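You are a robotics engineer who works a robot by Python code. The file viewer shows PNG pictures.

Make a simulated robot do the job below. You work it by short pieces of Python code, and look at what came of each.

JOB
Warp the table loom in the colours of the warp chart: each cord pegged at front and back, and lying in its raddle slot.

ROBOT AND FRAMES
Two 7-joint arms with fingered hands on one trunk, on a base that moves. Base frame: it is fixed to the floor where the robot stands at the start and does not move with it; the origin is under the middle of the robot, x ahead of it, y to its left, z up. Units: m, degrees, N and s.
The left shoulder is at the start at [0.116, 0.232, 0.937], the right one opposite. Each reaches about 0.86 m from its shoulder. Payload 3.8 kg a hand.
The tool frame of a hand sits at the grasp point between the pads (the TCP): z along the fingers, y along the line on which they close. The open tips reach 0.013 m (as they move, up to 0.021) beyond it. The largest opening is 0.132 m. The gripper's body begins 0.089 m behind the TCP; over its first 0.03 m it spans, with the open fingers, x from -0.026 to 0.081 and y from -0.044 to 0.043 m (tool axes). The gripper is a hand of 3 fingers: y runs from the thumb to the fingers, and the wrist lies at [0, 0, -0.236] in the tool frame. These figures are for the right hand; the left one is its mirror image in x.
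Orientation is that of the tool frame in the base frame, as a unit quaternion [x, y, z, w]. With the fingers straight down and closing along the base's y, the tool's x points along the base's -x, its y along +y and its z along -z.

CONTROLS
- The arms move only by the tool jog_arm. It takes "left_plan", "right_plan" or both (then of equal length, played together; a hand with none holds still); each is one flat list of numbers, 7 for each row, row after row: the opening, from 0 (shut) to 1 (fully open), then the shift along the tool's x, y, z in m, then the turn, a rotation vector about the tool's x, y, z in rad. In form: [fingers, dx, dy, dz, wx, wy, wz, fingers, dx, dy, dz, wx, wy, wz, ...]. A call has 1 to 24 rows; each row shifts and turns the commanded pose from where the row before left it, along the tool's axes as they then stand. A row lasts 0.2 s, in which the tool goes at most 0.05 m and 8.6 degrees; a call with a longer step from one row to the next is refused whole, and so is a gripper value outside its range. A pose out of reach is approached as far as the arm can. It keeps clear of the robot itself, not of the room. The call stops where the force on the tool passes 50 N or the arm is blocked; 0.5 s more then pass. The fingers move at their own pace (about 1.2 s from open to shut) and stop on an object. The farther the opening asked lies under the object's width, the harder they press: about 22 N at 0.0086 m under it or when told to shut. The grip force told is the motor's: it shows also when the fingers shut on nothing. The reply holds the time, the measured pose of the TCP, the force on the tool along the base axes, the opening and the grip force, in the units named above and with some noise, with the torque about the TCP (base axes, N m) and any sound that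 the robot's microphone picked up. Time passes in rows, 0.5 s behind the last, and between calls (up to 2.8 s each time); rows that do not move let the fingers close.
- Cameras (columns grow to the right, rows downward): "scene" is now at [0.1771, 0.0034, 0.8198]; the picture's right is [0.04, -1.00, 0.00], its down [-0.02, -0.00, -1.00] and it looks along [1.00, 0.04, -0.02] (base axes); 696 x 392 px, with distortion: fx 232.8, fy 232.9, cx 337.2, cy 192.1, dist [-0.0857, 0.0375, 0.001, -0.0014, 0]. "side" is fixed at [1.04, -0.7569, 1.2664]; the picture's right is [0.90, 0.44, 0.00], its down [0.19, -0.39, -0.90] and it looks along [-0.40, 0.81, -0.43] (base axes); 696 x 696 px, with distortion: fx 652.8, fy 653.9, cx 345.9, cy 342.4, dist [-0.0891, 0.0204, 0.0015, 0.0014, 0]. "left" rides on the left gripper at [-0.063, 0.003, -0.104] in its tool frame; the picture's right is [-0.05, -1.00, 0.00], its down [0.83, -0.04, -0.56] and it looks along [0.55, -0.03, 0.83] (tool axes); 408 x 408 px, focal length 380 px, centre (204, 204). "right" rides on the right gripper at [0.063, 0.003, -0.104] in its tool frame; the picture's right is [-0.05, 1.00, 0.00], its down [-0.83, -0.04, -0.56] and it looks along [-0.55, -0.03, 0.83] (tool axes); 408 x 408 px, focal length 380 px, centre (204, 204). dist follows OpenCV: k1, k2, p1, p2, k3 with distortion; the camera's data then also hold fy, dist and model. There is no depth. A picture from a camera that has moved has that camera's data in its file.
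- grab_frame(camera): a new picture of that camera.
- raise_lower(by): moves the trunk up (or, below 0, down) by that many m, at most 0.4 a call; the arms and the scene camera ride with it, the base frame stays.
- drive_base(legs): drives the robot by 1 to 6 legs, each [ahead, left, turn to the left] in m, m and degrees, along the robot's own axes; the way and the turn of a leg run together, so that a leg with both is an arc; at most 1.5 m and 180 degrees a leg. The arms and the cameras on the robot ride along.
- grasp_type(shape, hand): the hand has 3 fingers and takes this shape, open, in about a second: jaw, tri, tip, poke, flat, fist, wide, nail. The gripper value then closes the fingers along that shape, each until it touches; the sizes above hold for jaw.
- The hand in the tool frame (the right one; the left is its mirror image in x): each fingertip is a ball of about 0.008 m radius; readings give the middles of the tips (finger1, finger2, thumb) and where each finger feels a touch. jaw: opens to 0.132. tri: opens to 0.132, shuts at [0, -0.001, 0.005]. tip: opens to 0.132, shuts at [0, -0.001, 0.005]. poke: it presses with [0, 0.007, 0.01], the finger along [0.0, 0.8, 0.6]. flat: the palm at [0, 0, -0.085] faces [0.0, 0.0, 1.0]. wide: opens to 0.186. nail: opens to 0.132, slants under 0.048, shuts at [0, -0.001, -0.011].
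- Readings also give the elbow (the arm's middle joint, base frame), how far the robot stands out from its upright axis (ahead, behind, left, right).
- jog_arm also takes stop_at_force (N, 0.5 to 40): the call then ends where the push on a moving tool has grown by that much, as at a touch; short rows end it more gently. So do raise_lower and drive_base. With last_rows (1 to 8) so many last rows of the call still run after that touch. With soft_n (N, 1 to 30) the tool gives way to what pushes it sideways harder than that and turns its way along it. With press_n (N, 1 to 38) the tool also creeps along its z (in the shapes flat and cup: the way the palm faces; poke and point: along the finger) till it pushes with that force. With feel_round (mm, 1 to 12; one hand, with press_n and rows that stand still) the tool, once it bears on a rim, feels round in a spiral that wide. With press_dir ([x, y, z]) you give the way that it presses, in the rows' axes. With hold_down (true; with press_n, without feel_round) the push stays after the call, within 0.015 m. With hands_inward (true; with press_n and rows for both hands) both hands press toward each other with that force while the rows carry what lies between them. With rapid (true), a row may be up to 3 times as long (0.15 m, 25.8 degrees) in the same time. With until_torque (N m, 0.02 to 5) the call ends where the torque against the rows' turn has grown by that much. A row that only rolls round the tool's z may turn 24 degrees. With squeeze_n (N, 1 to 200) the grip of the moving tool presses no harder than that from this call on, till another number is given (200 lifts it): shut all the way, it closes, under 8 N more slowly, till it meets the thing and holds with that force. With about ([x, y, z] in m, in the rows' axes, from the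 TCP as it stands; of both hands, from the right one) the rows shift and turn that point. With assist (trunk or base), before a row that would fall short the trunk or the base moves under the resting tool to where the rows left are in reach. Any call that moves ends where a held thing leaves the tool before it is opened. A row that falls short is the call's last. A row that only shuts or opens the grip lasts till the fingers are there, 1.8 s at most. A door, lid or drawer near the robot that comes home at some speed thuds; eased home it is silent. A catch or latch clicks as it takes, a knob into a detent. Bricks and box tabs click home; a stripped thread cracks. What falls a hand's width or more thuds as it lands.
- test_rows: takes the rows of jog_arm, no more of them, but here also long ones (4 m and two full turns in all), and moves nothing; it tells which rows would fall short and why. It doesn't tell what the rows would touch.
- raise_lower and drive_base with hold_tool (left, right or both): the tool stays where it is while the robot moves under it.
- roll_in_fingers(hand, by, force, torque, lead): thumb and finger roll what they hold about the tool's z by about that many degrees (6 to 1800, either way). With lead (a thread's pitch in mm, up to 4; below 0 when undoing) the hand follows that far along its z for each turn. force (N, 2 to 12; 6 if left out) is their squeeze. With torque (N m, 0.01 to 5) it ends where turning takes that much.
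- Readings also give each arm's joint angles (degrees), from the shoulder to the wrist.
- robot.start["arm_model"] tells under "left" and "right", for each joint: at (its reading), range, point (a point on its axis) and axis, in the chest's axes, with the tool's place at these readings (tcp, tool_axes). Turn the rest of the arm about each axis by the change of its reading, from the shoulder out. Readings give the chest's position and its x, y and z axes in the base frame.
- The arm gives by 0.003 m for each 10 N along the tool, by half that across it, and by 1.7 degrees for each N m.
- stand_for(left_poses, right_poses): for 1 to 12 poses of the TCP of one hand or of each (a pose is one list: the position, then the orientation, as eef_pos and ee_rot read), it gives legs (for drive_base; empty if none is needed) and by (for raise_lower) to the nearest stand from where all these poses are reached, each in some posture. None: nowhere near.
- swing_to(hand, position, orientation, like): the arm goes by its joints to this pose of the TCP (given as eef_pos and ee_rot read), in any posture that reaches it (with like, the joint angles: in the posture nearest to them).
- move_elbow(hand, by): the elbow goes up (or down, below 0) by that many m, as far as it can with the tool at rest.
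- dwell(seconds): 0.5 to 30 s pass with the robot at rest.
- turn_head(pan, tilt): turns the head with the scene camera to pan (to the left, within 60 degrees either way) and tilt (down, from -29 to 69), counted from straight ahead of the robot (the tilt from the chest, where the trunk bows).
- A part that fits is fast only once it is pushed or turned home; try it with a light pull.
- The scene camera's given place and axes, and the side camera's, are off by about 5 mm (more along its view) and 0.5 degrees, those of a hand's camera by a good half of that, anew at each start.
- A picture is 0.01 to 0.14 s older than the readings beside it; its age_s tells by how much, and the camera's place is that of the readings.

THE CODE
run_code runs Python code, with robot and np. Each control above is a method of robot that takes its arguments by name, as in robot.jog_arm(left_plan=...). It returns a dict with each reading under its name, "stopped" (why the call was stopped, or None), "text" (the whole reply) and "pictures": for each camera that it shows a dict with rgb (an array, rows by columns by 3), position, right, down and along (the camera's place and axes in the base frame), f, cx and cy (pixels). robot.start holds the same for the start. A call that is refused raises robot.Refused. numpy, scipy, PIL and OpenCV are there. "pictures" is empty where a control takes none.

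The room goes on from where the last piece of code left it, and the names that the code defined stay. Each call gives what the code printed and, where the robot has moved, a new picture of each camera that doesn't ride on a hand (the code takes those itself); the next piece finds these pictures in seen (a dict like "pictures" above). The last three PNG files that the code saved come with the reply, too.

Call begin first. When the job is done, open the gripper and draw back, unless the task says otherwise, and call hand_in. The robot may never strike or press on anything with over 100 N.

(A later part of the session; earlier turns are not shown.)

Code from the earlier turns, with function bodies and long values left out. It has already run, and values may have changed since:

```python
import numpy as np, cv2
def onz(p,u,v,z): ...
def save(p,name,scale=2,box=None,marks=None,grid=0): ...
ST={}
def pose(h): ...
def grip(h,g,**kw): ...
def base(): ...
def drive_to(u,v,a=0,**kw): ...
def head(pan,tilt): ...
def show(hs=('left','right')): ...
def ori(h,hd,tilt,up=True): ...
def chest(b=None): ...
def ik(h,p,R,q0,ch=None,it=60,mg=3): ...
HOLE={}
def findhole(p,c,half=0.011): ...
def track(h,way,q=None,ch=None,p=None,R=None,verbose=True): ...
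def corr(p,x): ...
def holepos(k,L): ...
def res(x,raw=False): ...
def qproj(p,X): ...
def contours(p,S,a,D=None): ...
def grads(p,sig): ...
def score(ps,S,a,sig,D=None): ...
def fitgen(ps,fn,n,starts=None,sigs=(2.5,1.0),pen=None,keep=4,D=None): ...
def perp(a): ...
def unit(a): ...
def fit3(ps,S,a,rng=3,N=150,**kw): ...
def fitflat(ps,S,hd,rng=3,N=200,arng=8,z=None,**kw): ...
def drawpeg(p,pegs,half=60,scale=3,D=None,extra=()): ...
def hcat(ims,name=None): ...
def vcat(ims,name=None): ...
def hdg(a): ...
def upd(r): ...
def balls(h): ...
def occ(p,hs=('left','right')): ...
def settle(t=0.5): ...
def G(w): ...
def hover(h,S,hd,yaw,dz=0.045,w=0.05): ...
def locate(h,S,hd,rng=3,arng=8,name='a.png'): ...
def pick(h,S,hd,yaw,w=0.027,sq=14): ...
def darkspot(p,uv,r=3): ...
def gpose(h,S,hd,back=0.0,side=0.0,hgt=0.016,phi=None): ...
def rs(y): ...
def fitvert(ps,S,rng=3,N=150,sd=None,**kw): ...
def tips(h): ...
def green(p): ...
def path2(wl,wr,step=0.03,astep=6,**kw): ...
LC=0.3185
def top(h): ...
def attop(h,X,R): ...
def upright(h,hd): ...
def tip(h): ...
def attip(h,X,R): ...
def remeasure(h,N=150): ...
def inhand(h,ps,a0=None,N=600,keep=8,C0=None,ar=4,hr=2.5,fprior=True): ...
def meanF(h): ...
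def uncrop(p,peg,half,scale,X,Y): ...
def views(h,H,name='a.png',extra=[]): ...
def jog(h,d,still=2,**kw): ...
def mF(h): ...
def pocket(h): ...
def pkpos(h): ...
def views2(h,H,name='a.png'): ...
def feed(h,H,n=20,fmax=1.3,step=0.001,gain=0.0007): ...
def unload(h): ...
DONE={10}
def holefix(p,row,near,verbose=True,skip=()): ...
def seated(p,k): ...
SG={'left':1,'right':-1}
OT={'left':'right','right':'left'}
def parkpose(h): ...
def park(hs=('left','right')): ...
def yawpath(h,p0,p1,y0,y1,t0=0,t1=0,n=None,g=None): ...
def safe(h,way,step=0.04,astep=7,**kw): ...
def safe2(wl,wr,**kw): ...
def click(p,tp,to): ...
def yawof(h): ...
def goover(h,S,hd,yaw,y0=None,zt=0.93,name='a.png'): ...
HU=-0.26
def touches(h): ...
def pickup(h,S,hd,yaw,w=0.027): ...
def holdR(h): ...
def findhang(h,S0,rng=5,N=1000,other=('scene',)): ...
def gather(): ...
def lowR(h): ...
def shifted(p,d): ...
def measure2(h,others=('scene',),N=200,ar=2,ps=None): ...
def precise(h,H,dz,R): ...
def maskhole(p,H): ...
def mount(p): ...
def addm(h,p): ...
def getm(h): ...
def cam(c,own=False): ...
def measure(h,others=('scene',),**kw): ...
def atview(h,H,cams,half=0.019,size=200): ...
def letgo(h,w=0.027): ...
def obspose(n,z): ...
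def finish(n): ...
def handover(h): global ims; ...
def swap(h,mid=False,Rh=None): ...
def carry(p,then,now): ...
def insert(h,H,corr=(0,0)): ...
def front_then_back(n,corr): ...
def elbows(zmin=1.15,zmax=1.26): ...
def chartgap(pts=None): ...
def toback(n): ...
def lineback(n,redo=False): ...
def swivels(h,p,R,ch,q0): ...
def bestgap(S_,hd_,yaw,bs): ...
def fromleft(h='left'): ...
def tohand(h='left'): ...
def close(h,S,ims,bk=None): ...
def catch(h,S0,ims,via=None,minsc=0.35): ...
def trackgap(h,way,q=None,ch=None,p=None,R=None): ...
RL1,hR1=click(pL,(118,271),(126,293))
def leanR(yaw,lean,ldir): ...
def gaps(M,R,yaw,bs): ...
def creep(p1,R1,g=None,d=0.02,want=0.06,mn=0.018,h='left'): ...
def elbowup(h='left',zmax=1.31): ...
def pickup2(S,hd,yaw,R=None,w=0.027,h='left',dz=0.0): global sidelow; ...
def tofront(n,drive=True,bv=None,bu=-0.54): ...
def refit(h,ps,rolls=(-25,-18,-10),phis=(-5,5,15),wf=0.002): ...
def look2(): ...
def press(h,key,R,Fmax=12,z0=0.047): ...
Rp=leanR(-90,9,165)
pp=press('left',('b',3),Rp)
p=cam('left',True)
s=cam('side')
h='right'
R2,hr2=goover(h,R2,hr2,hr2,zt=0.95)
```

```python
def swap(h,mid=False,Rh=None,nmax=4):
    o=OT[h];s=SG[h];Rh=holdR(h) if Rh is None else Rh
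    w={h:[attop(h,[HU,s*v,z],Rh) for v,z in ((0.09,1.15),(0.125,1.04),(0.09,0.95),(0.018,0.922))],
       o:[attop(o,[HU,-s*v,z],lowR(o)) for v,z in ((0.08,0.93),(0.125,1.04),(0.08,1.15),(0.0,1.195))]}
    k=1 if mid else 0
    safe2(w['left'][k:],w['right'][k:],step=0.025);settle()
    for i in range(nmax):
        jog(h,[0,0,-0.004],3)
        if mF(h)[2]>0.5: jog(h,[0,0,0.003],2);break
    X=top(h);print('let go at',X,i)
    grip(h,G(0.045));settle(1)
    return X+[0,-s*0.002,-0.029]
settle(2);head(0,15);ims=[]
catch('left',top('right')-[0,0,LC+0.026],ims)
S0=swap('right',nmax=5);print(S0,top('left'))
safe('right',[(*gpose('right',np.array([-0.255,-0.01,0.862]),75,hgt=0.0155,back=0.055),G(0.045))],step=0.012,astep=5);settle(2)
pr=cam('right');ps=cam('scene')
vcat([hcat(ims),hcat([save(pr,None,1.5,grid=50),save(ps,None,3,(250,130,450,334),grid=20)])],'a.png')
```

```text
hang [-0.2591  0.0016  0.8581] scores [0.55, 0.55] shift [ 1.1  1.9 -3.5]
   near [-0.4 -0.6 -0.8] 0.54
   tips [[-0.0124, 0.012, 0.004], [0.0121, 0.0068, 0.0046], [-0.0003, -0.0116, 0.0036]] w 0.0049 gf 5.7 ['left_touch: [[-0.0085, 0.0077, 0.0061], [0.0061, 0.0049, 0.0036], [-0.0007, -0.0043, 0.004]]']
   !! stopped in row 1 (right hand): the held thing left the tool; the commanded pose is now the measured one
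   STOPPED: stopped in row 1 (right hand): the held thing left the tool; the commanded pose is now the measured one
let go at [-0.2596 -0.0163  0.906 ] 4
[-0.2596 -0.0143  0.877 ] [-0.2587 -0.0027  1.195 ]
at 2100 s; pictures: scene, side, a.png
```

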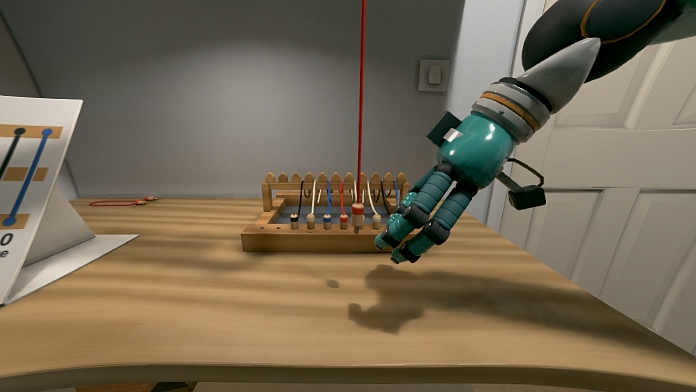

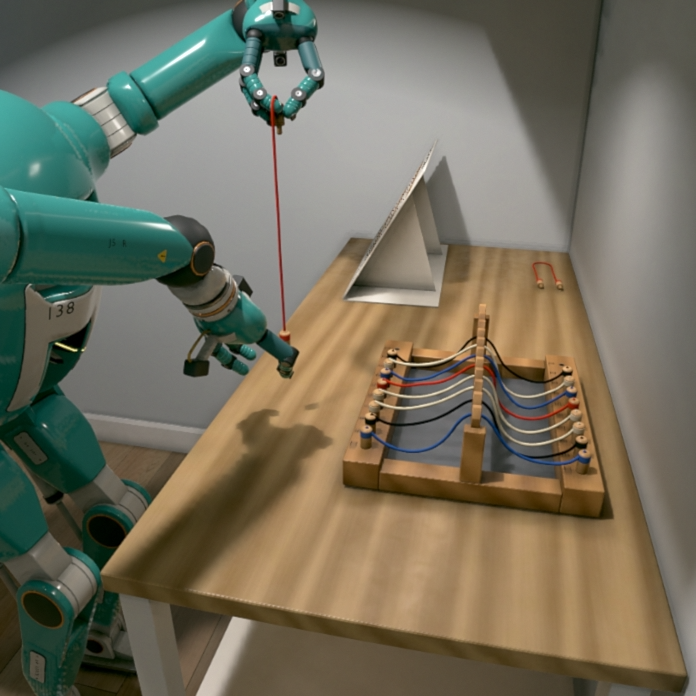

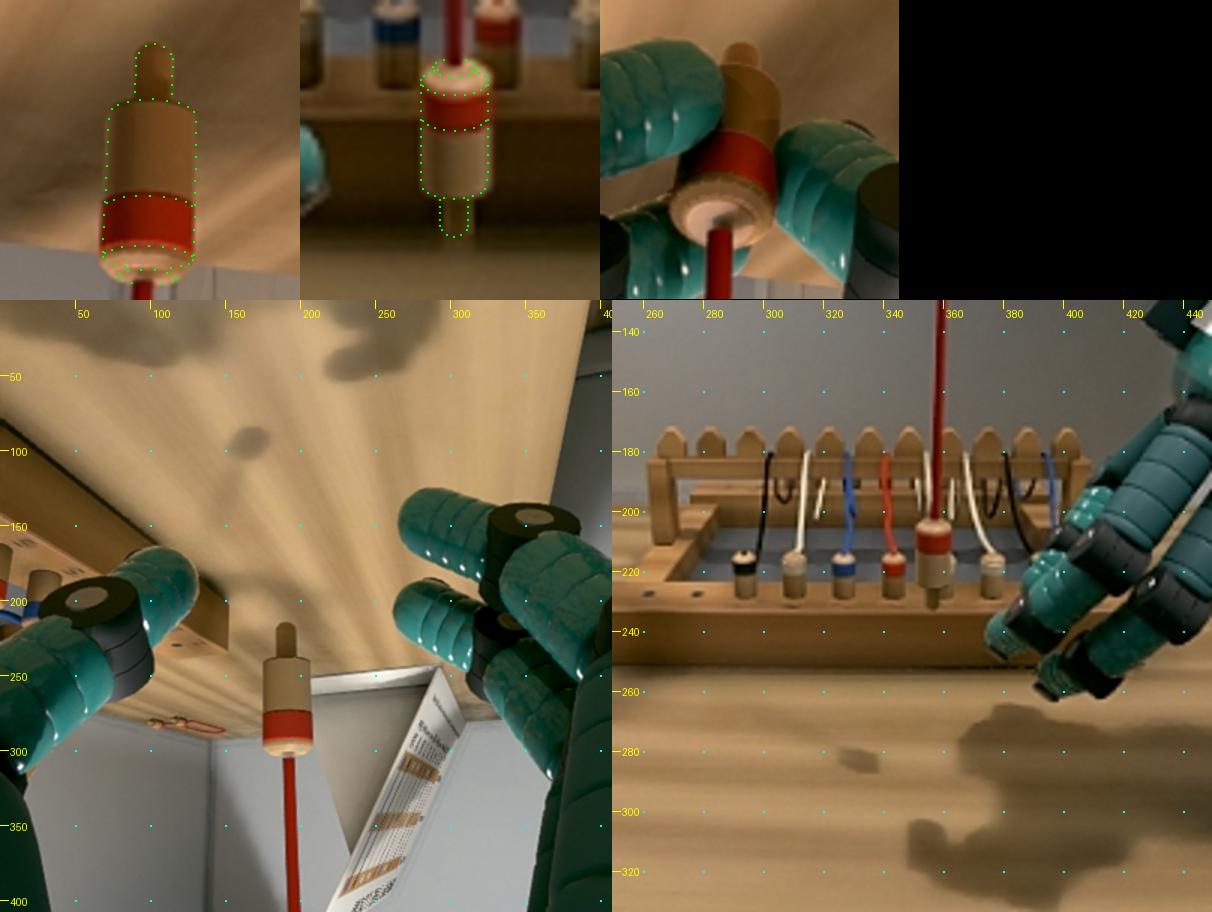

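```python
def tri2(obs):
    A=np.zeros((3,3));b=np.zeros(3)
    for p,(u,w) in obs:
        o=np.array(p['position']);d=unit(onz(p,u,w,o[2]-0.1)-o) if True else 0
        M=np.eye(3)-np.outer(d,d);A+=M;b+=M@o
    return np.linalg.solve(A,b)
S0=tri2([(pr,(190,240)),(ps,(356,224))]);print(S0)
ims=[];catch('right',S0,ims)
gather();settle(2);head(0,0)
m=hcat([measure('left'),measure('right')])
vcat([hcat(ims),m],'a.png');show()
```

```text
[-0.253  -0.0225  0.8834]
hang [-0.2594 -0.0246  0.8845] scores [0.56, 0.53] shift [-6.4 -2.   1.1]
   near [-0.6 -0.2 -1.1] 0.58
   tips [[0.0116, 0.0067, 0.0052], [-0.0122, 0.0087, 0.0047], [-0.0003, -0.0118, 0.0028]] w 0.0046 gf 6.0 ['right_touch: [[0.0061, 0.0051, 0.0061], [-0.007, 0.006, 0.0036], [-0.0001, -0.0053, 0.004]]']
left S [-0.0039  0.0023  0.0176] phi 6.9 roll -3.4 grip at 12.4 d [13.5 14.1 14.8] off [ 0.2 -1.6] [0.4, 0.41]
right S [0.002  0.0021 0.0195] phi 7.8 roll -2.4 grip at 14.7 d [12.1 13.4 14.6] off [-2.4 -1.4] [0.32, 0.41]
left p [-0.2983  0.1029  1.0255] x [ 0.27 -0.93  0.25] z [-0.01 -0.27 -0.96] w 0.006 gf 6.2 F [ 0.2 -0.4 -0.6] q [123.7, 71.9, -81.8, 115.5, -62.7, 74.4, 84.8] elb [-0.42  0.43  1.25]
right p [-0.1984 -0.1107  1.0242] x [-0.51 -0.82 -0.25] z [ 0.06  0.26 -0.96] w 0.0046 gf 5.9 F [0.6 0.2 0.2] q [124.1, 65.8, -86.9, 96.3, 115.4, -74.5, -93.9] elb [-0.4  -0.41  1.25]
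base [-0.722 -0.001  0.1  ] trunk [-0.415, 0.066] t 2124.5
at 2125 s; pictures: scene, side, a.png
```

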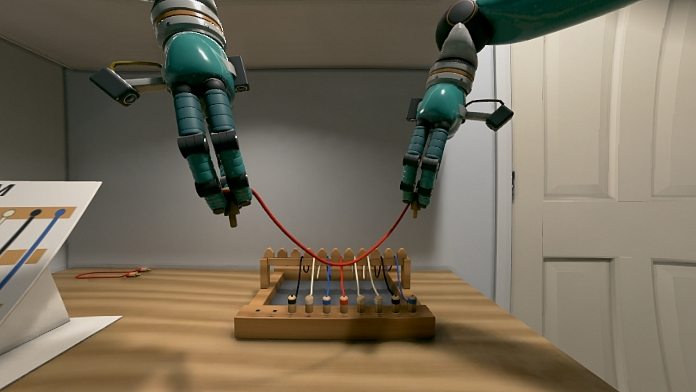

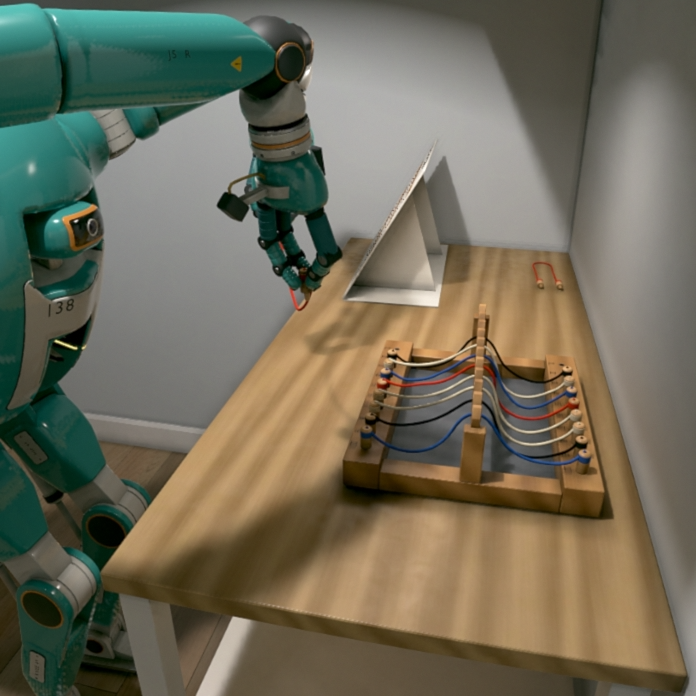

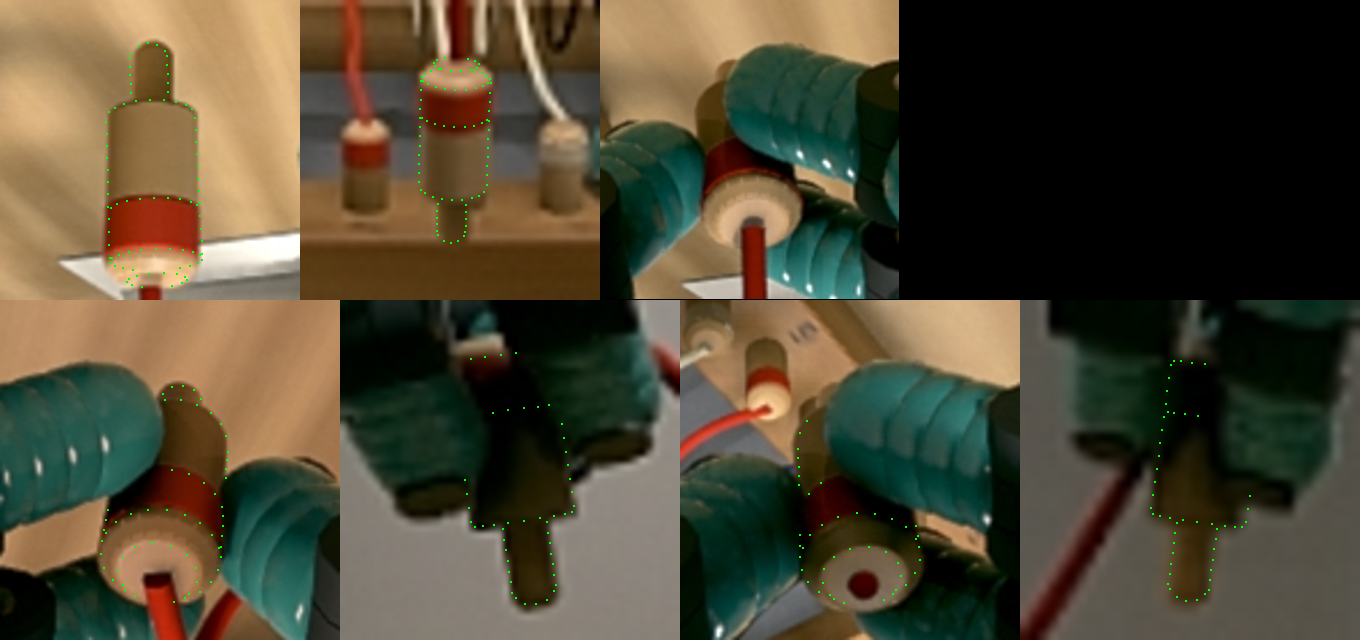

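```python
for n in (2,1):
  Hf,Hb=HOLE['f',n],HOLE['b',n]
  for b in ((-0.54,0.10,0),(-0.545,0.085,7),(-0.546,0.065,13),(-0.55,0.085,13),(-0.56,0.07,20)):
    ch=chest(b);o=[]
    for yaw in (45,35):
        q,e,pts=ik('right',*attip('right',Hb+[0,0,-0.012],upright('right',yaw)),[108,35,-90,45,110,-75,-95],ch);o.append('R%d e%.3f q4 %d'%(yaw,e,q[3]))
    q,e,pts=ik('right',*attop('right',[0.12,Hb[1],0.99],upright('right',45)),[108,35,-90,45,110,-75,-95],ch);o.append('Rhi e%.3f q4 %d'%(e,q[3]))
    q,e,pts=ik('left',*attip('left',Hf+[0,0,-0.012],upright('left',-88)),[114,38,-90,100,-80,70,87],ch);o.append('Lf e%.3f gap %.3f'%(e,chartgap(pts)))
    q,e,pts=ik('left',*obspose(n,0.868)[:2],[121,39,-122,62,-22,44,25],ch);o.append('Lo e%.3f q4 %d gap %.3f'%(e,q[3],chartgap(pts)))
    print(n,b,o)
```

```text
2 (-0.54, 0.1, 0) ['R45 e0.000 q4 19', 'R35 e0.000 q4 26', 'Rhi e0.000 q4 25', 'Lf e0.000 gap 0.056', 'Lo e0.000 q4 65 gap 0.052']
2 (-0.545, 0.085, 7) ['R45 e0.000 q4 40', 'R35 e0.000 q4 43', 'Rhi e0.000 q4 42', 'Lf e0.000 gap 0.066', 'Lo e0.000 q4 50 gap 0.039']
2 (-0.546, 0.065, 13) ['R45 e0.000 q4 51', 'R35 e0.000 q4 53', 'Rhi e0.000 q4 52', 'Lf e0.000 gap 0.081', 'Lo e0.000 q4 31 gap 0.042']
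2 (-0.55, 0.085, 13) ['R45 e0.000 q4 52', 'R35 e0.000 q4 54', 'Rhi e0.000 q4 54', 'Lf e0.000 gap 0.079', 'Lo e0.000 q4 26 gap 0.041']
2 (-0.56, 0.07, 20) ['R45 e0.000 q4 59', 'R35 e0.000 q4 61', 'Rhi e0.000 q4 60', 'Lf e0.000 gap 0.105', 'Lo e0.034 q4 25 gap 0.041']
1 (-0.54, 0.1, 0) ['R45 e0.008 q4 19', 'R35 e0.004 q4 13', 'Rhi e0.005 q4 15', 'Lf e0.000 gap 0.050', 'Lo e0.000 q4 66 gap 0.049']
1 (-0.545, 0.085, 7) ['R45 e0.000 q4 31', 'R35 e0.000 q4 35', 'Rhi e0.000 q4 33', 'Lf e0.000 gap 0.060', 'Lo e0.000 q4 50 gap 0.032']
1 (-0.546, 0.065, 13) ['R45 e0.000 q4 44', 'R35 e0.000 q4 46', 'Rhi e0.000 q4 45', 'Lf e0.000 gap 0.074', 'Lo e0.000 q4 30 gap 0.029']
1 (-0.55, 0.085, 13) ['R45 e0.000 q4 46', 'R35 e0.000 q4 49', 'Rhi e0.000 q4 48', 'Lf e0.000 gap 0.072', 'Lo e0.000 q4 26 gap 0.026']
1 (-0.56, 0.07, 20) ['R45 e0.000 q4 54', 'R35 e0.000 q4 56', 'Rhi e0.000 q4 55', 'Lf e0.000 gap 0.094', 'Lo e0.034 q4 25 gap 0.024']
at 2125 s; pictures: none, as the robot has not moved
```

```python
def tofront(n,drive=True,B=(-0.545,0.08,7)):
    Hf=HOLE['f',n];vh=Hf[1];Rl=upright('left',-88);Rr=upright('right',45)
    if drive: elbows();drive_to(*B)
    b=base();X=[-0.17,min(b[1]+0.04,vh+0.06),1.04]
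    safe2([attop('left',X,upright('left',-150))],[attop('right',[0.04,vh-0.05,1.04],Rr)],step=0.025);elbows();head(0,0);settle()
    s1=occ(cam('scene'),('left',));t1=pose('left')
    safe('left',[attop('left',X,Rl)]);elbows();settle()
    m=measure2('left',ps=[occ(cam('left',True),('left',)),occ(cam('scene'),('left',)),carry(s1,t1,pose('left'))]);Rl=upright('left',-88)
    safe2([attop('left',[-0.125,vh+0.015,0.96],Rl)],[attop('right',[0.055,vh-0.02,1.02],Rr)],step=0.025);elbows()
    safe2([attip('left',Hf+[0,0,0.03],Rl)],[attop('right',[0.05,vh-0.005,1.0],Rr)],step=0.025);elbows()
    head(np.degrees(np.arctan2(vh-b[1],0.3))-b[2],35);precise('left',Hf,0.006,Rl);show()
    return vcat([m,atview('left',Hf,('left','scene','side'))])
n=2; tofront(n).save('a.png'); print(chartgap())
```

```text
left S [-0.0032  0.0022  0.018 ] phi 4.5 roll -3.7 grip at 12.9 d [13.7 14.  14.8] off [ 0.3 -0.6  0.7  0.2] [0.39, 0.43, 0.42]
   corrected [0.6 0.3 0.3]
left p [-0.1231  0.1072  0.8568] x [ 0.04 -1.    0.08] z [-0.06 -0.08 -0.99] w 0.006 gf 6.1 F [ 0.4 -1.1 -0.1] q [124.7, 37.1, -101.4, 101.1, -72.1, 61.4, 77.8] elb [-0.19  0.39  1.21]
right p [0.0514 0.1008 0.9932] x [-0.71 -0.69 -0.14] z [ 0.07  0.13 -0.99] w 0.0045 gf 5.5 F [-0.2 -0.6  0.9] q [128.7, 45.2, -95.7, 73.2, 114.9, -76.1, -76.0] elb [-0.14 -0.17  1.24]
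base [-0.548  0.086  6.6  ] trunk [-0.413, 0.068] t 2146.7
   model tip-hole [-1.9  0.2  6.5]
0.12
at 2147 s; pictures: scene, side, a.png
```

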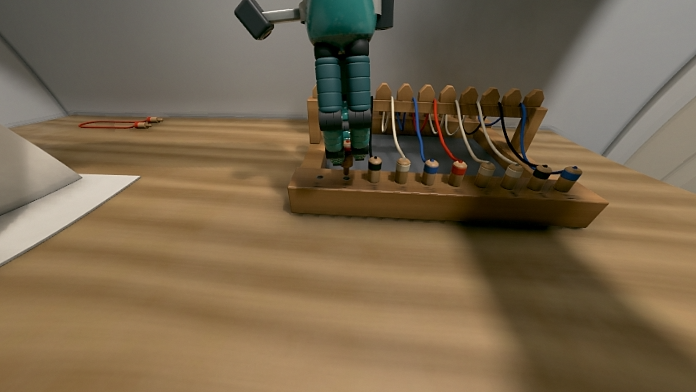

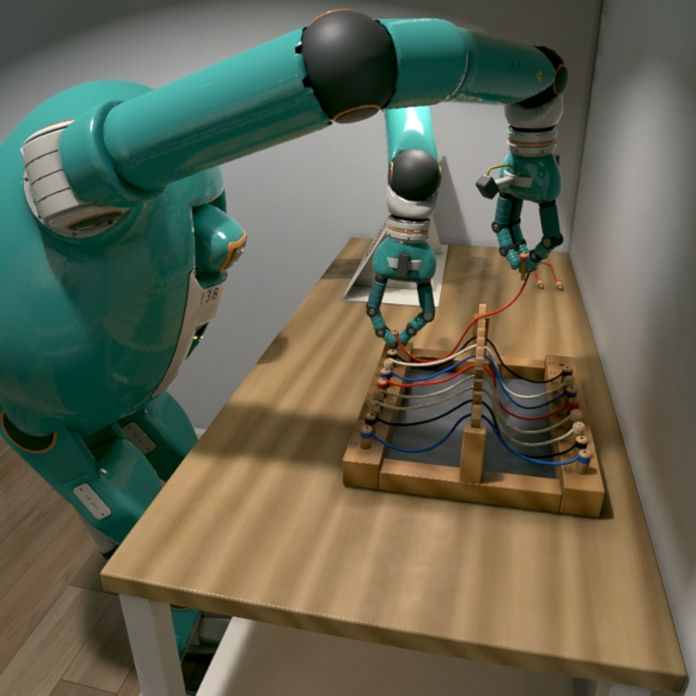

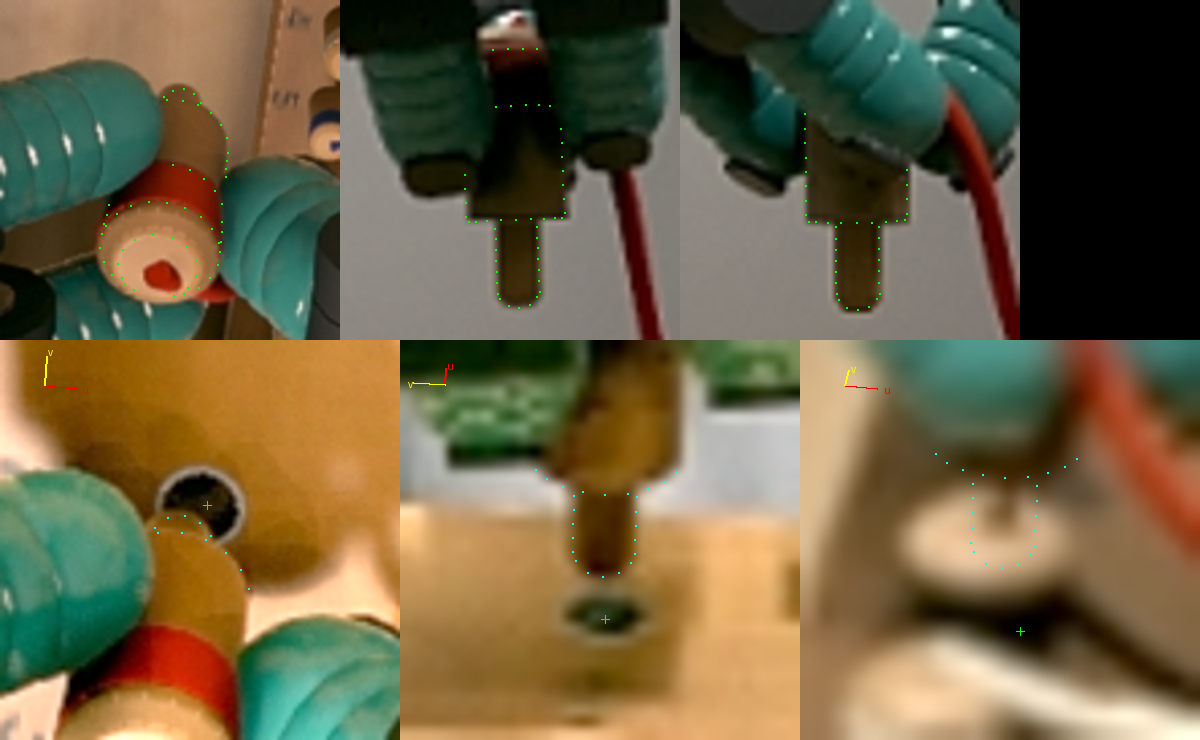

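```python
front_then_back(2,(1.3,0.0)); print(chartgap())
```

```text
stage1 3.6:-0.1 2.3:-0.2 1.2:-0.1 -0.6:0.1 -1.1:0.3 -2.4:0.6 -3.7:1.4 -4.2:1.6 -3.3:1.7 -6.3:1.8 -6.4:2.8 lat [ 0.09 -0.06] [1.7 0.8]
   !! heard: snap
   stage2 -6.6:2.7 -7.9:3.9 -8.7:5.3 -9.1:6.1 -9.8:6.6 -11.2:5.7 -12.2:5.4 -13.6:6.4 -13.7:6.9 -14.1:8.2 -14.7:8.6 -15.1:9.3 -15.4:10.6 lat [ 0.96 -0.14] [3.3 0.5] snap True lowest tip 0.0097
snap
   tips [[0.0116, 0.0067, 0.0052], [-0.0122, 0.0087, 0.0047], [-0.0002, -0.0115, 0.003]] w 0.0045 gf 6.3 ['right_touch: [[0.0067, 0.0057, 0.0047], [-0.0075, 0.0047, 0.0036], [0.0002, -0.0053, 0.0048]]']
gap 0.092
right S [0.0017 0.0024 0.0206] phi 8.8 roll -1.4 grip at 15.8 d [12.7 12.8 14.4] off [-0.1  0.6  0.1  1.2] [0.27, 0.26, 0.23]
   corrected [0.9 0.5 0.5]
   model tip-hole [-0.4  1.1  6.4]
left p [0.1005 0.2005 0.868 ] x [ 0.15 -0.85  0.5 ] z [ 0.09 -0.49 -0.87] w 0.0987 gf 0.0 F [ 0.   0.4 -0.2] q [120.3, 35.1, -124.7, 51.6, -14.2, 53.1, 12.8] elb [-0.19  0.39  1.18]
right p [0.1264 0.1058 0.8592] x [-0.7  -0.7  -0.16] z [ 0.1   0.13 -0.99] w 0.0045 gf 6.2 F [-0.7  0.4  0.3] q [113.1, 30.3, -96.5, 46.7, 110.0, -68.6, -90.9] elb [-0.12 -0.11  1.15]
base [-0.548  0.086  6.6  ] trunk [-0.419, 0.063] t 2197.7
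0.064
at 2198 s; pictures: scene, side, a.png
```

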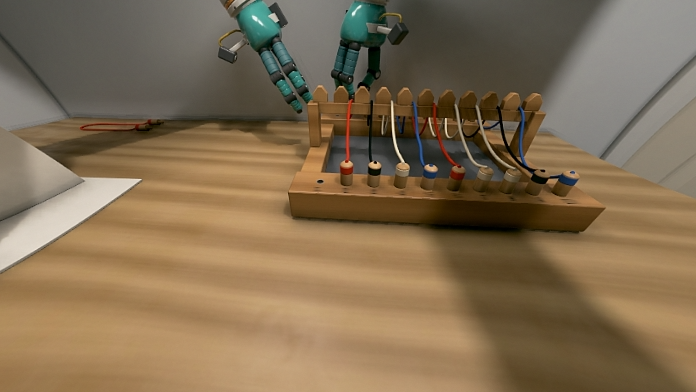

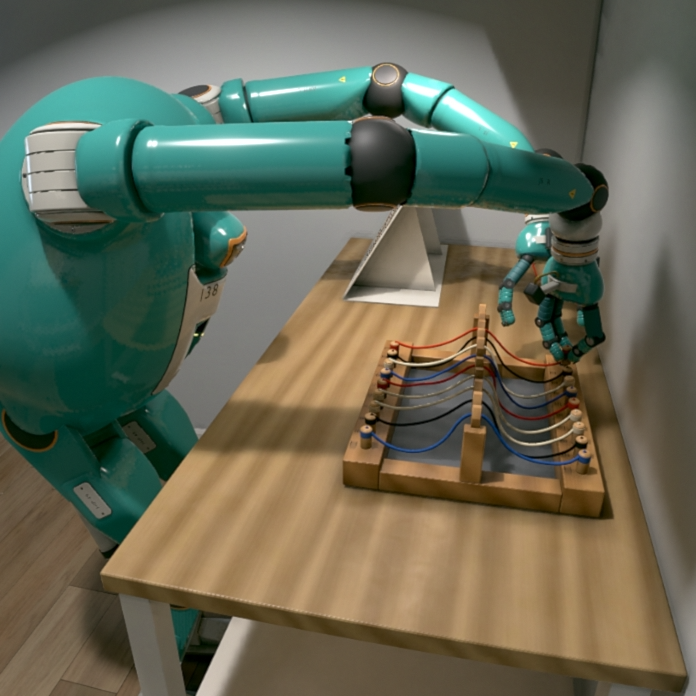

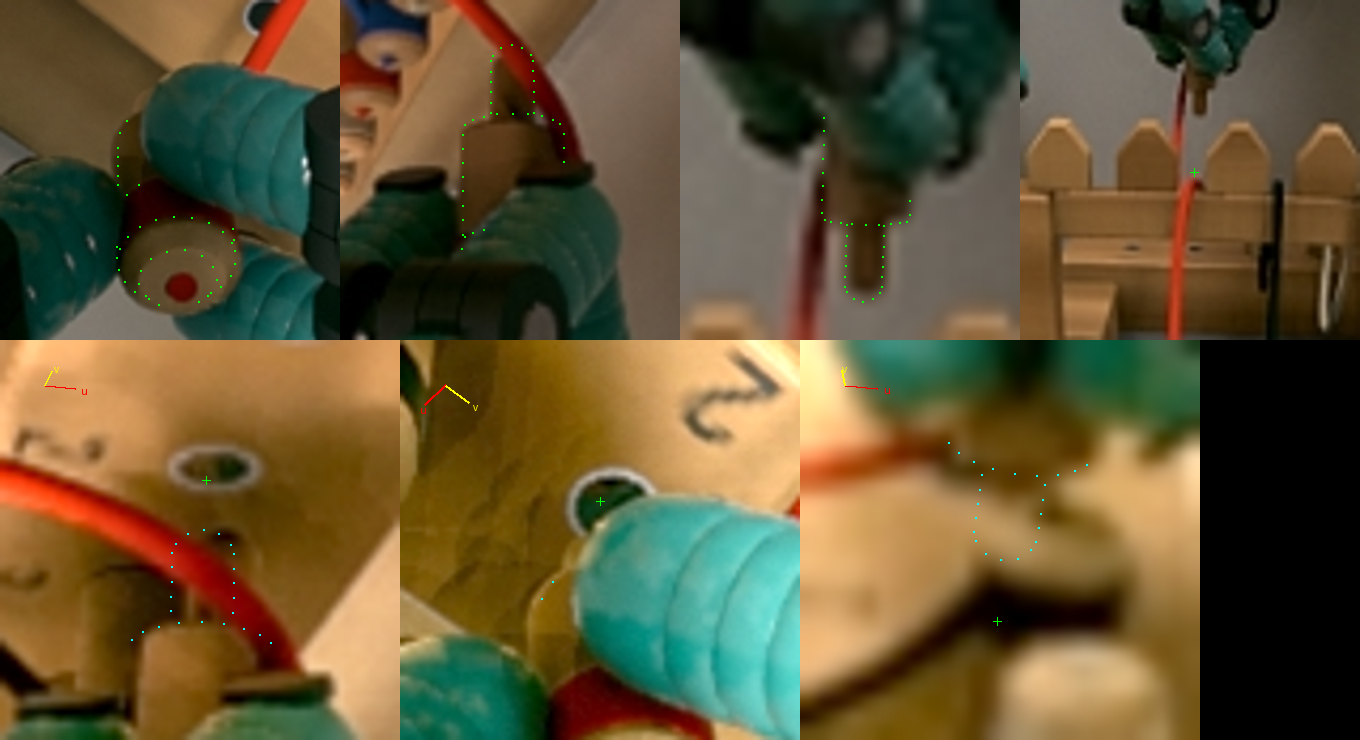

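```python
r_=insert('right',HOLE['b',2],(-0.6,0.0));print(r_)
if r_=='snap':
    letgo('right');a=cam('left');vh=HOLE['b',2][1]
    safe('right',[([0.04,vh-0.10,0.99],ori('right',55,15,False))]);settle()
    hcat([save(a,None,1),seated(occ(cam('left'),('left',)),('b',2))],'a.png')
else: atview('right',HOLE['b',2],['left','right','side']).save('a.png')
show();print(chartgap())
```

```text
stage1 1.5:-0.1 1.8:-0.1 1.1:-0.1 -1.6:-0.1 -2.1:0.1 -3.3:0.2 -4.1:0.9 -3.8:1.3 -5.7:2.3 -5.7:2.1 -6.3:2.3 lat [-0.18 -0.09] [-1.6  0.8]
   stage2 -8.2:3.3 -8.4:3.8 -8.7:4.7 -8.7:6.6 -8.9:6.6 -9.1:8.3 -9.3:8.5 -11.0:9.5 -11.3:10.0 -10.3:11.2 lat [ 0.73 -0.78] [-1.9  1.1] snap False lowest tip 0.0161
   regrip 0.0028
   !! heard: snap
   stage2 -11.6:1.5 -11.2:3.6 -11.4:3.4 -12.3:4.9 -12.6:5.2 -13.3:5.3 -13.9:5.8 -16.5:6.2 -16.5:6.1 -18.3:5.1 -19.0:5.0 -20.8:6.3 -21.1:6.9 -20.2:6.8 -20.6:7.9 -21.0:8.4 -22.4:10.6 lat [-1.31 -1.01] [ 1.7 -1. ] snap True lowest tip 0.0094
snap
   holes [[-0.1, 2.4]]
   seated ('b', 2) height -0.2 score 0.47
left p [0.0997 0.2004 0.8679] x [ 0.15 -0.85  0.5 ] z [ 0.09 -0.49 -0.87] w 0.0987 gf 0.1 F [ 0.   0.4 -0.2] q [119.5, 34.7, -124.6, 50.8, -14.1, 53.3, 12.6] elb [-0.19  0.39  1.18]
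right p [0.0408 0.0075 0.9909] x [-0.55 -0.79 -0.26] z [ 0.15  0.21 -0.97] w 0.0272 gf 0.0 F [-0.2 -0.1 -0.1] q [124.6, 64.8, -95.4, 92.8, 109.4, -67.5, -87.0] elb [-0.17 -0.28  1.25]
base [-0.548  0.086  6.6  ] trunk [-0.419, 0.063] t 2262.2
0.063
at 2262 s; pictures: scene, side, a.png
```

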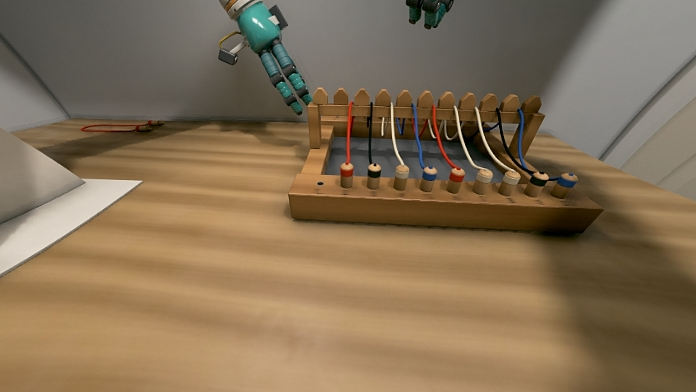

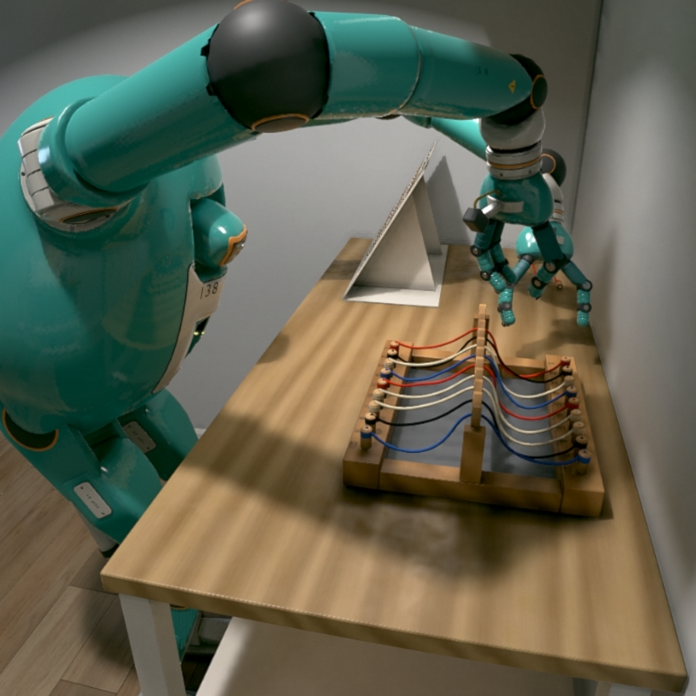

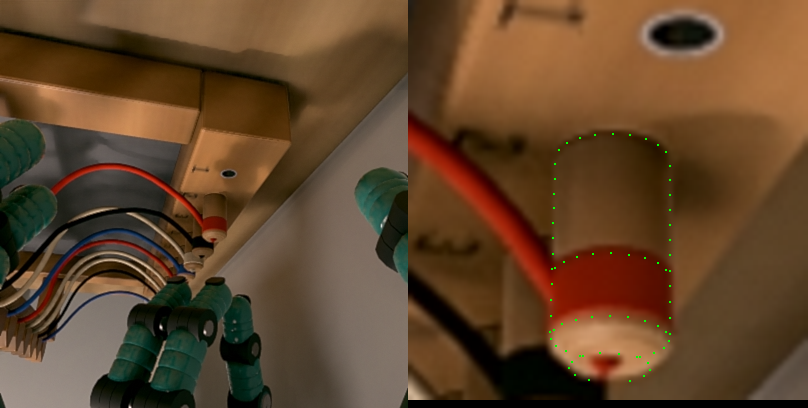

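```python
DONE.add(2)
safe('left',[([0.05,0.25,0.98],ori('left',-80,25,False))]);elbows();drive_to(-0.56,0.08,0,hold_tool='left');park();elbows();show()
bs=[(-0.54,0.115,0),(-0.54,0.13,-8),(-0.55,0.15,-15),(-0.56,0.17,-22),(-0.58,0.2,-30),(-0.6,0.25,-30),(-0.54,0.35,0)]
for yaw in (hR1,):
    M,R,g=hover('left',RL1,hR1,yaw,dz=0);print(yaw);gaps(M,R,yaw,bs)
    print('lean -v 10');gaps(M,leanR(yaw,10,-90),yaw,bs)
print(ST['stands out'])
```

```text
left p [-0.127   0.2683  1.0003] x [ 0.24 -0.91  0.34] z [ 0.09 -0.33 -0.94] w 0.0503 gf 0.0 F [0.  0.1 0.1] q [117.5, 90.0, -84.6, 122.3, -65.3, 67.1, 69.8] elb [-0.34  0.58  1.23]
right p [-0.1289 -0.1125  1.001 ] x [-0.24 -0.91 -0.34] z [ 0.09  0.33 -0.94] w 0.0501 gf 0.1 F [ 0.3 -0.6  0.2] q [122.6, 90.4, -90.4, 123.3, 115.0, -65.4, -110.0] elb [-0.33 -0.42  1.24]
base [-0.56   0.077  0.1  ] trunk [-0.42, 0.062] t 2270.1
-87.73323407070879
   (-0.54, 0.115, 0) no
   (-0.54, 0.13, -8) gap 0.015 [ 102   58 -145   28  -19   66  -16] [-0.14  0.49  1.12]
   (-0.55, 0.15, -15) gap 0.042 [ 105   70 -142   43  -27   60  -11] [-0.14  0.52  1.16]
   (-0.56, 0.17, -22) gap 0.058 [ 107   80 -145   51  -29   56   -9] [-0.13  0.53  1.18]
   (-0.58, 0.2, -30) gap 0.063 [ 106   89 -143   55  -32   55   -6] [-0.13  0.54  1.18]
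   (-0.6, 0.25, -30) gap 0.058 [ 106   84 -141   54  -34   55    0] [-0.13  0.57  1.18]
   (-0.54, 0.35, 0) gap 0.04 [ 116   34 -143   42  -26   59   11] [-0.15  0.62  1.16]
lean -v 10
   (-0.54, 0.115, 0) no
   (-0.54, 0.13, -8) gap 0.035 [ 108   59 -143   41  -37   59   -2] [-0.14  0.49  1.15]
   (-0.55, 0.15, -15) gap 0.051 [ 109   70 -140   51  -46   56    4] [-0.14  0.51  1.17]
   (-0.56, 0.17, -22) gap 0.063 [ 110   80 -142   58  -49   54    7] [-0.13  0.52  1.18]
   (-0.58, 0.2, -30) gap 0.065 [ 108   89 -139   61  -53   54   10] [-0.13  0.54  1.19]
   (-0.6, 0.25, -30) gap 0.065 [ 110   82 -143   59  -49   54   13] [-0.13  0.55  1.19]
   (-0.54, 0.35, 0) gap 0.037 [ 116   30 -143   41  -37   62   20] [-0.14  0.6   1.15]
[0.498, 0.28, 0.576, 0.575]
at 2270 s; pictures: scene, side
```

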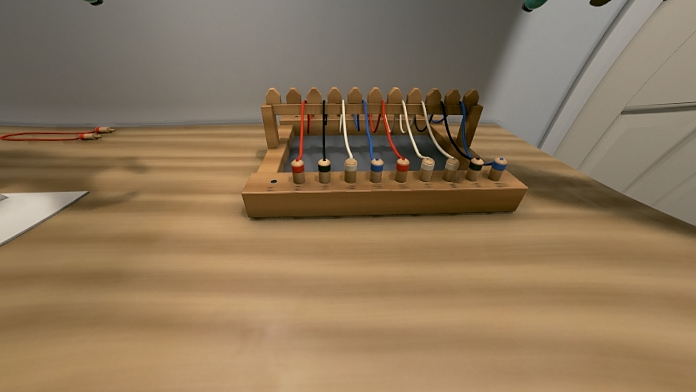

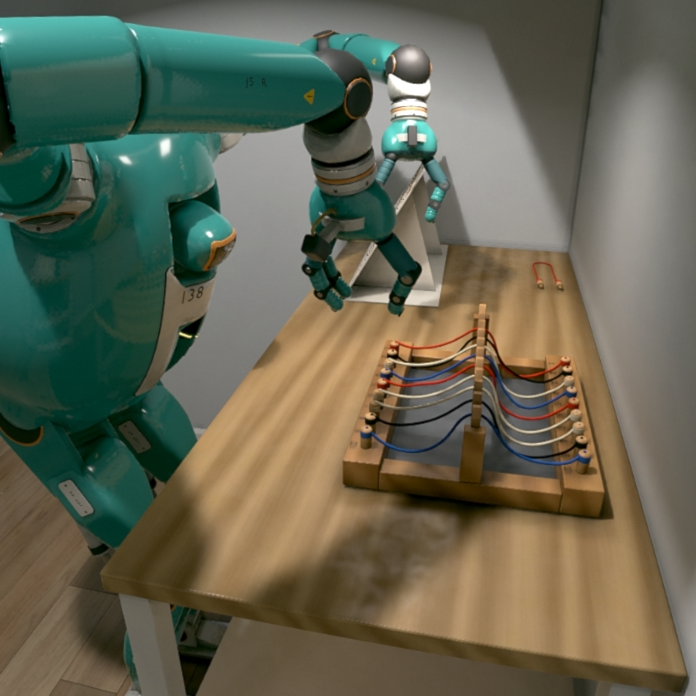

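```python
drive_to(-0.60,0.08,-22);r=drive_to(-0.568,0.155,-22);show();print(chartgap())
M,R,g=hover('left',RL1,hR1,hR1)
way=[([0.03,0.28,0.98],ori('left',-88,0,False),g),([0.10,0.42,0.96],R),([M[0],M[1],0.93],R)]
trackgap('left',way)
M0,_,_=hover('left',RL1,hR1,hR1,dz=0);gaps(M0,R,hR1,[None])
```

```text
left p [-0.098   0.1731  0.9998] x [-0.11 -0.93  0.35] z [-0.05 -0.34 -0.94] w 0.0503 gf 0.0 F [0.1 1.6 0. ] q [117.6, 90.1, -84.7, 122.3, -65.2, 67.0, 69.7] elb [-0.17  0.54  1.23]
right p [-0.2411 -0.1796  1.001 ] x [-0.56 -0.76 -0.34] z [ 0.2   0.27 -0.94] w 0.0501 gf 0.0 F [ 0.4  1.2 -0.3] q [122.6, 90.4, -90.4, 123.2, 115.0, -65.5, -110.1] elb [-0.55 -0.39  1.25]
base [ -0.567   0.156 -21.7  ] trunk [-0.421, 0.061] t 2274.0
0.132
   [0.03 0.28 0.98] [113  84 -85  96 -75  88  60] 0.0 elb [-0.15  0.52  1.22] gap 0.122
   [0.1  0.42 0.96] [105  90 -85  76 -76  87  33] 0.0 elb [-0.17  0.55  1.2 ] gap 0.105
   [0.124 0.593 0.93 ] [ 94  90 -84  46 -72  86   1] 0.0 elb [-0.17  0.56  1.18] gap 0.079
   None gap 0.041 [ 102   76 -144   41  -23   60  -14] [-0.13  0.51  1.15]
at 2274 s; pictures: scene, side
```

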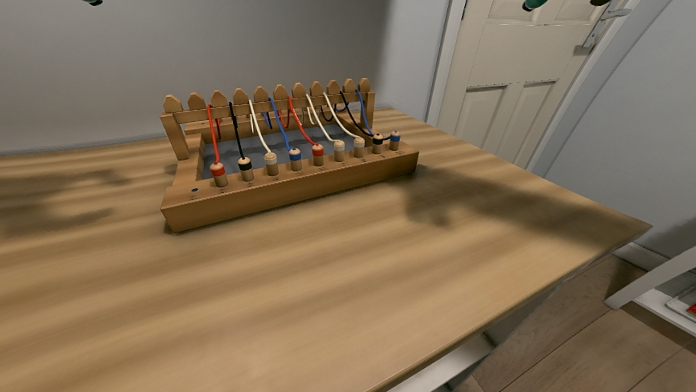

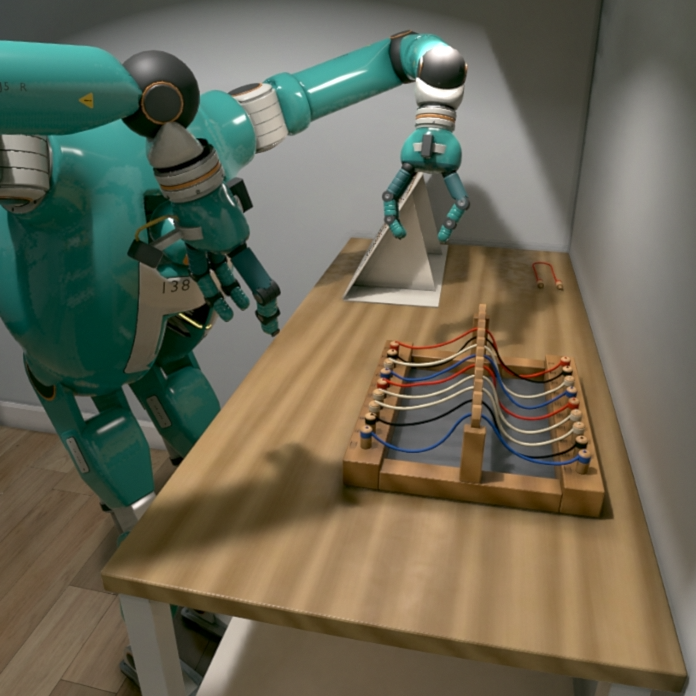

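```python
M,R,g=hover('left',RL1,hR1,hR1,w=0.03)
safe('left',[([0.03,0.28,0.98],ori('left',-88,0,False),g),([0.09,0.42,0.96],R)],step=0.03);elbows()
creep([M[0]-0.005,M[1],0.93],R,g,d=0.05,want=0.08);show('left')
creep(M,R,g,d=0.025,want=0.08);show('left')
RL1,hR1=locate('left',RL1,hR1,rng=3,arng=6)
s=cam('side');save(s,'b.png',4,(400,80,610,320))
```

```text
gaps [np.float64(0.109), np.float64(0.103), np.float64(0.096), np.float64(0.086)] 0.086
left p [0.119  0.5939 0.9299] x [ 0.04 -1.    0.  ] z [ 0.  0. -1.] w 0.0311 gf 0.1 F [0.  0.  0.2] q [97.4, 91.7, -91.5, 49.1, -68.4, 83.8, 1.6] elb [-0.18  0.56  1.19]
base [ -0.567   0.156 -21.7  ] trunk [-0.421, 0.061] t 2281.7
   !! left hand out of reach, approached as far as the arm can: row 1
   !! left hand out of reach, approached as far as the arm can: row 1
   !! left hand out of reach, approached as far as the arm can: row 1
gaps [np.float64(0.075), np.float64(0.089), np.float64(0.075), np.float64(0.062)] 0.066
left p [0.1248 0.5933 0.8372] x [ 0.04 -1.    0.  ] z [ 0. -0. -1.] w 0.0311 gf 0.0 F [ 0.4 -0.   0.9] q [109.9, 82.0, -139.6, 46.0, -34.3, 64.2, -8.9] elb [-0.15  0.52  1.18]
base [ -0.567   0.156 -21.7  ] trunk [-0.419, 0.063] t 2288.8
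peg [0.1252 0.5788 0.7863] -87.3 score 0.56 shift [ 0.9 -2.2  0.2]
at 2289 s; pictures: scene, side, a.png, b.png
```

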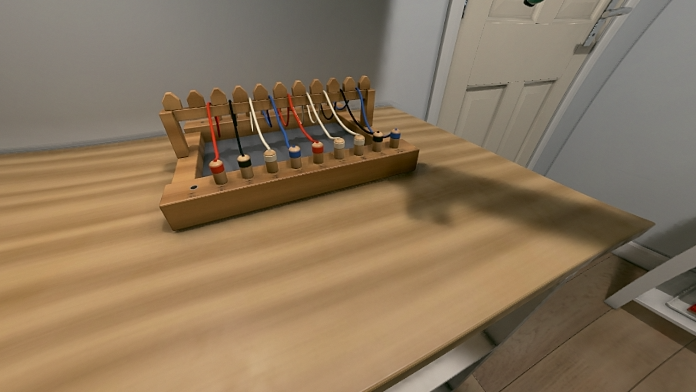

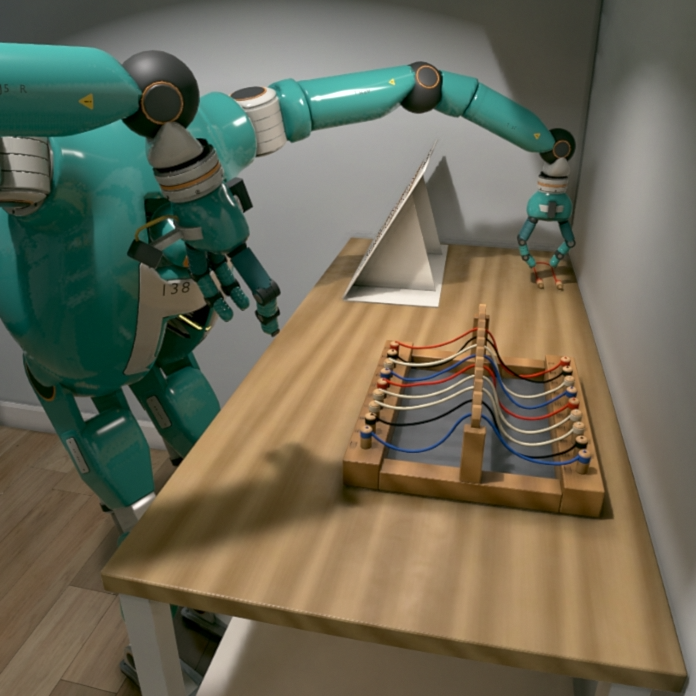

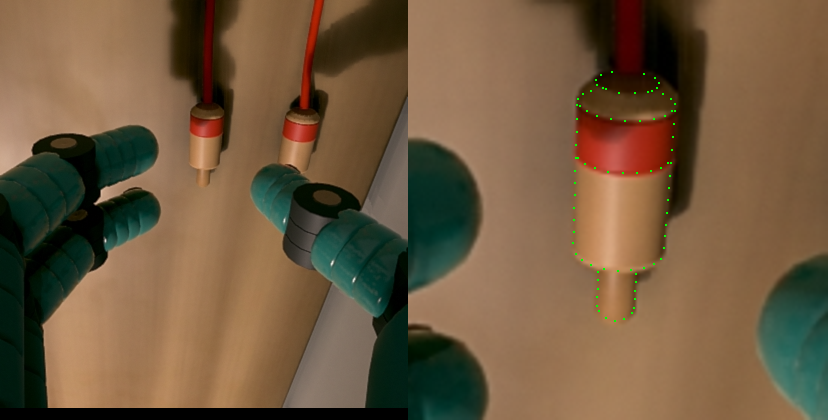

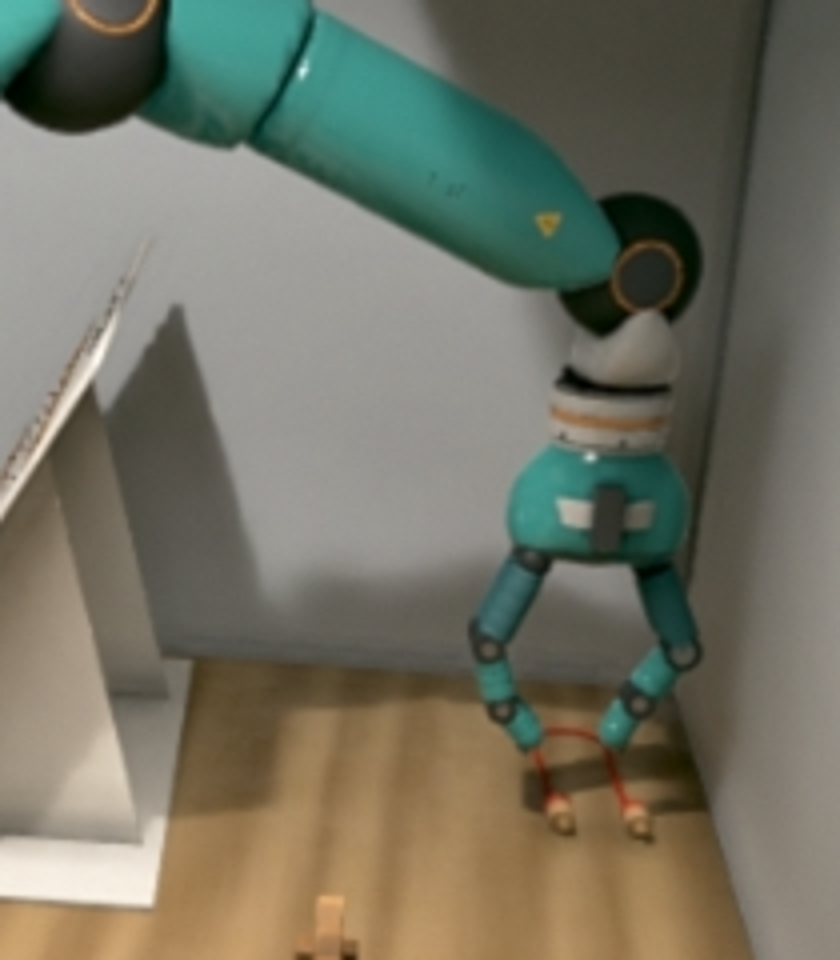

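```python
pickup2(RL1,hR1,hR1);show('left');print(chartgap())
h='left';P,R=pose(h)
creep(P+[-0.01,-0.01,0.07],R,None,d=0.025,want=0.06)
safe(h,[attop(h,[0.06,0.40,0.94],ori(h,-90,10,False))],step=0.015,astep=3);elbows();print(chartgap())
drive_to(-0.575,0.085,0,hold_tool='left');elbows();show();print(chartgap())
```

```text
!! left hand out of reach, approached as far as the arm can: row 1
   !! left hand out of reach, approached as far as the arm can: row 1
   !! left hand out of reach, approached as far as the arm can: row 1
gaps [np.float64(0.059), np.float64(0.053), np.float64(0.049)] 0.049
down [ 0.     -0.0014  0.0015] gap 0.039
   tips [[-0.0117, 0.014, 0.0049], [0.0126, 0.0127, 0.0047], [0.0003, -0.0117, 0.0029]] w 0.0102 gf 13.6 ['left_touch: [[-0.0125, 0.0081, 0.0064], [0.0109, 0.0068, 0.0067], [0.0004, -0.0056, 0.006]]']
left p [0.124  0.5906 0.8258] x [ 0.04 -1.    0.  ] z [ 0. -0. -1.] w 0.0102 gf 13.6 F [-0.3 -0.5  0.7] q [103.7, 83.0, -128.4, 45.8, -41.0, 64.8, -6.3] elb [-0.15  0.53  1.17]
base [ -0.567   0.156 -21.7  ] trunk [-0.414, 0.067] t 2299.5
0.053
   !! left hand out of reach, approached as far as the arm can: row 1
gaps [np.float64(0.073), np.float64(0.083), np.float64(0.092)] 0.092
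0.117
left p [0.0586 0.3887 0.9495] x [-0.   -0.98  0.18] z [-0.   -0.18 -0.98] w 0.0103 gf 13.6 F [-0.6 -0.4  0.4] q [119.8, 60.6, -109.1, 55.4, -51.1, 77.6, 11.9] elb [-0.24  0.48  1.22]
right p [-0.1491 -0.1061  1.0022] x [-0.24 -0.91 -0.34] z [ 0.09  0.33 -0.94] w 0.0501 gf 0.0 F [-0.8  0.3  0.3] q [125.1, 90.4, -93.2, 123.2, 115.5, -64.8, -110.5] elb [-0.36 -0.41  1.25]
base [-0.575  0.084  0.1  ] trunk [-0.421, 0.061] t 2312.8
0.106
at 2313 s; pictures: scene, side
```

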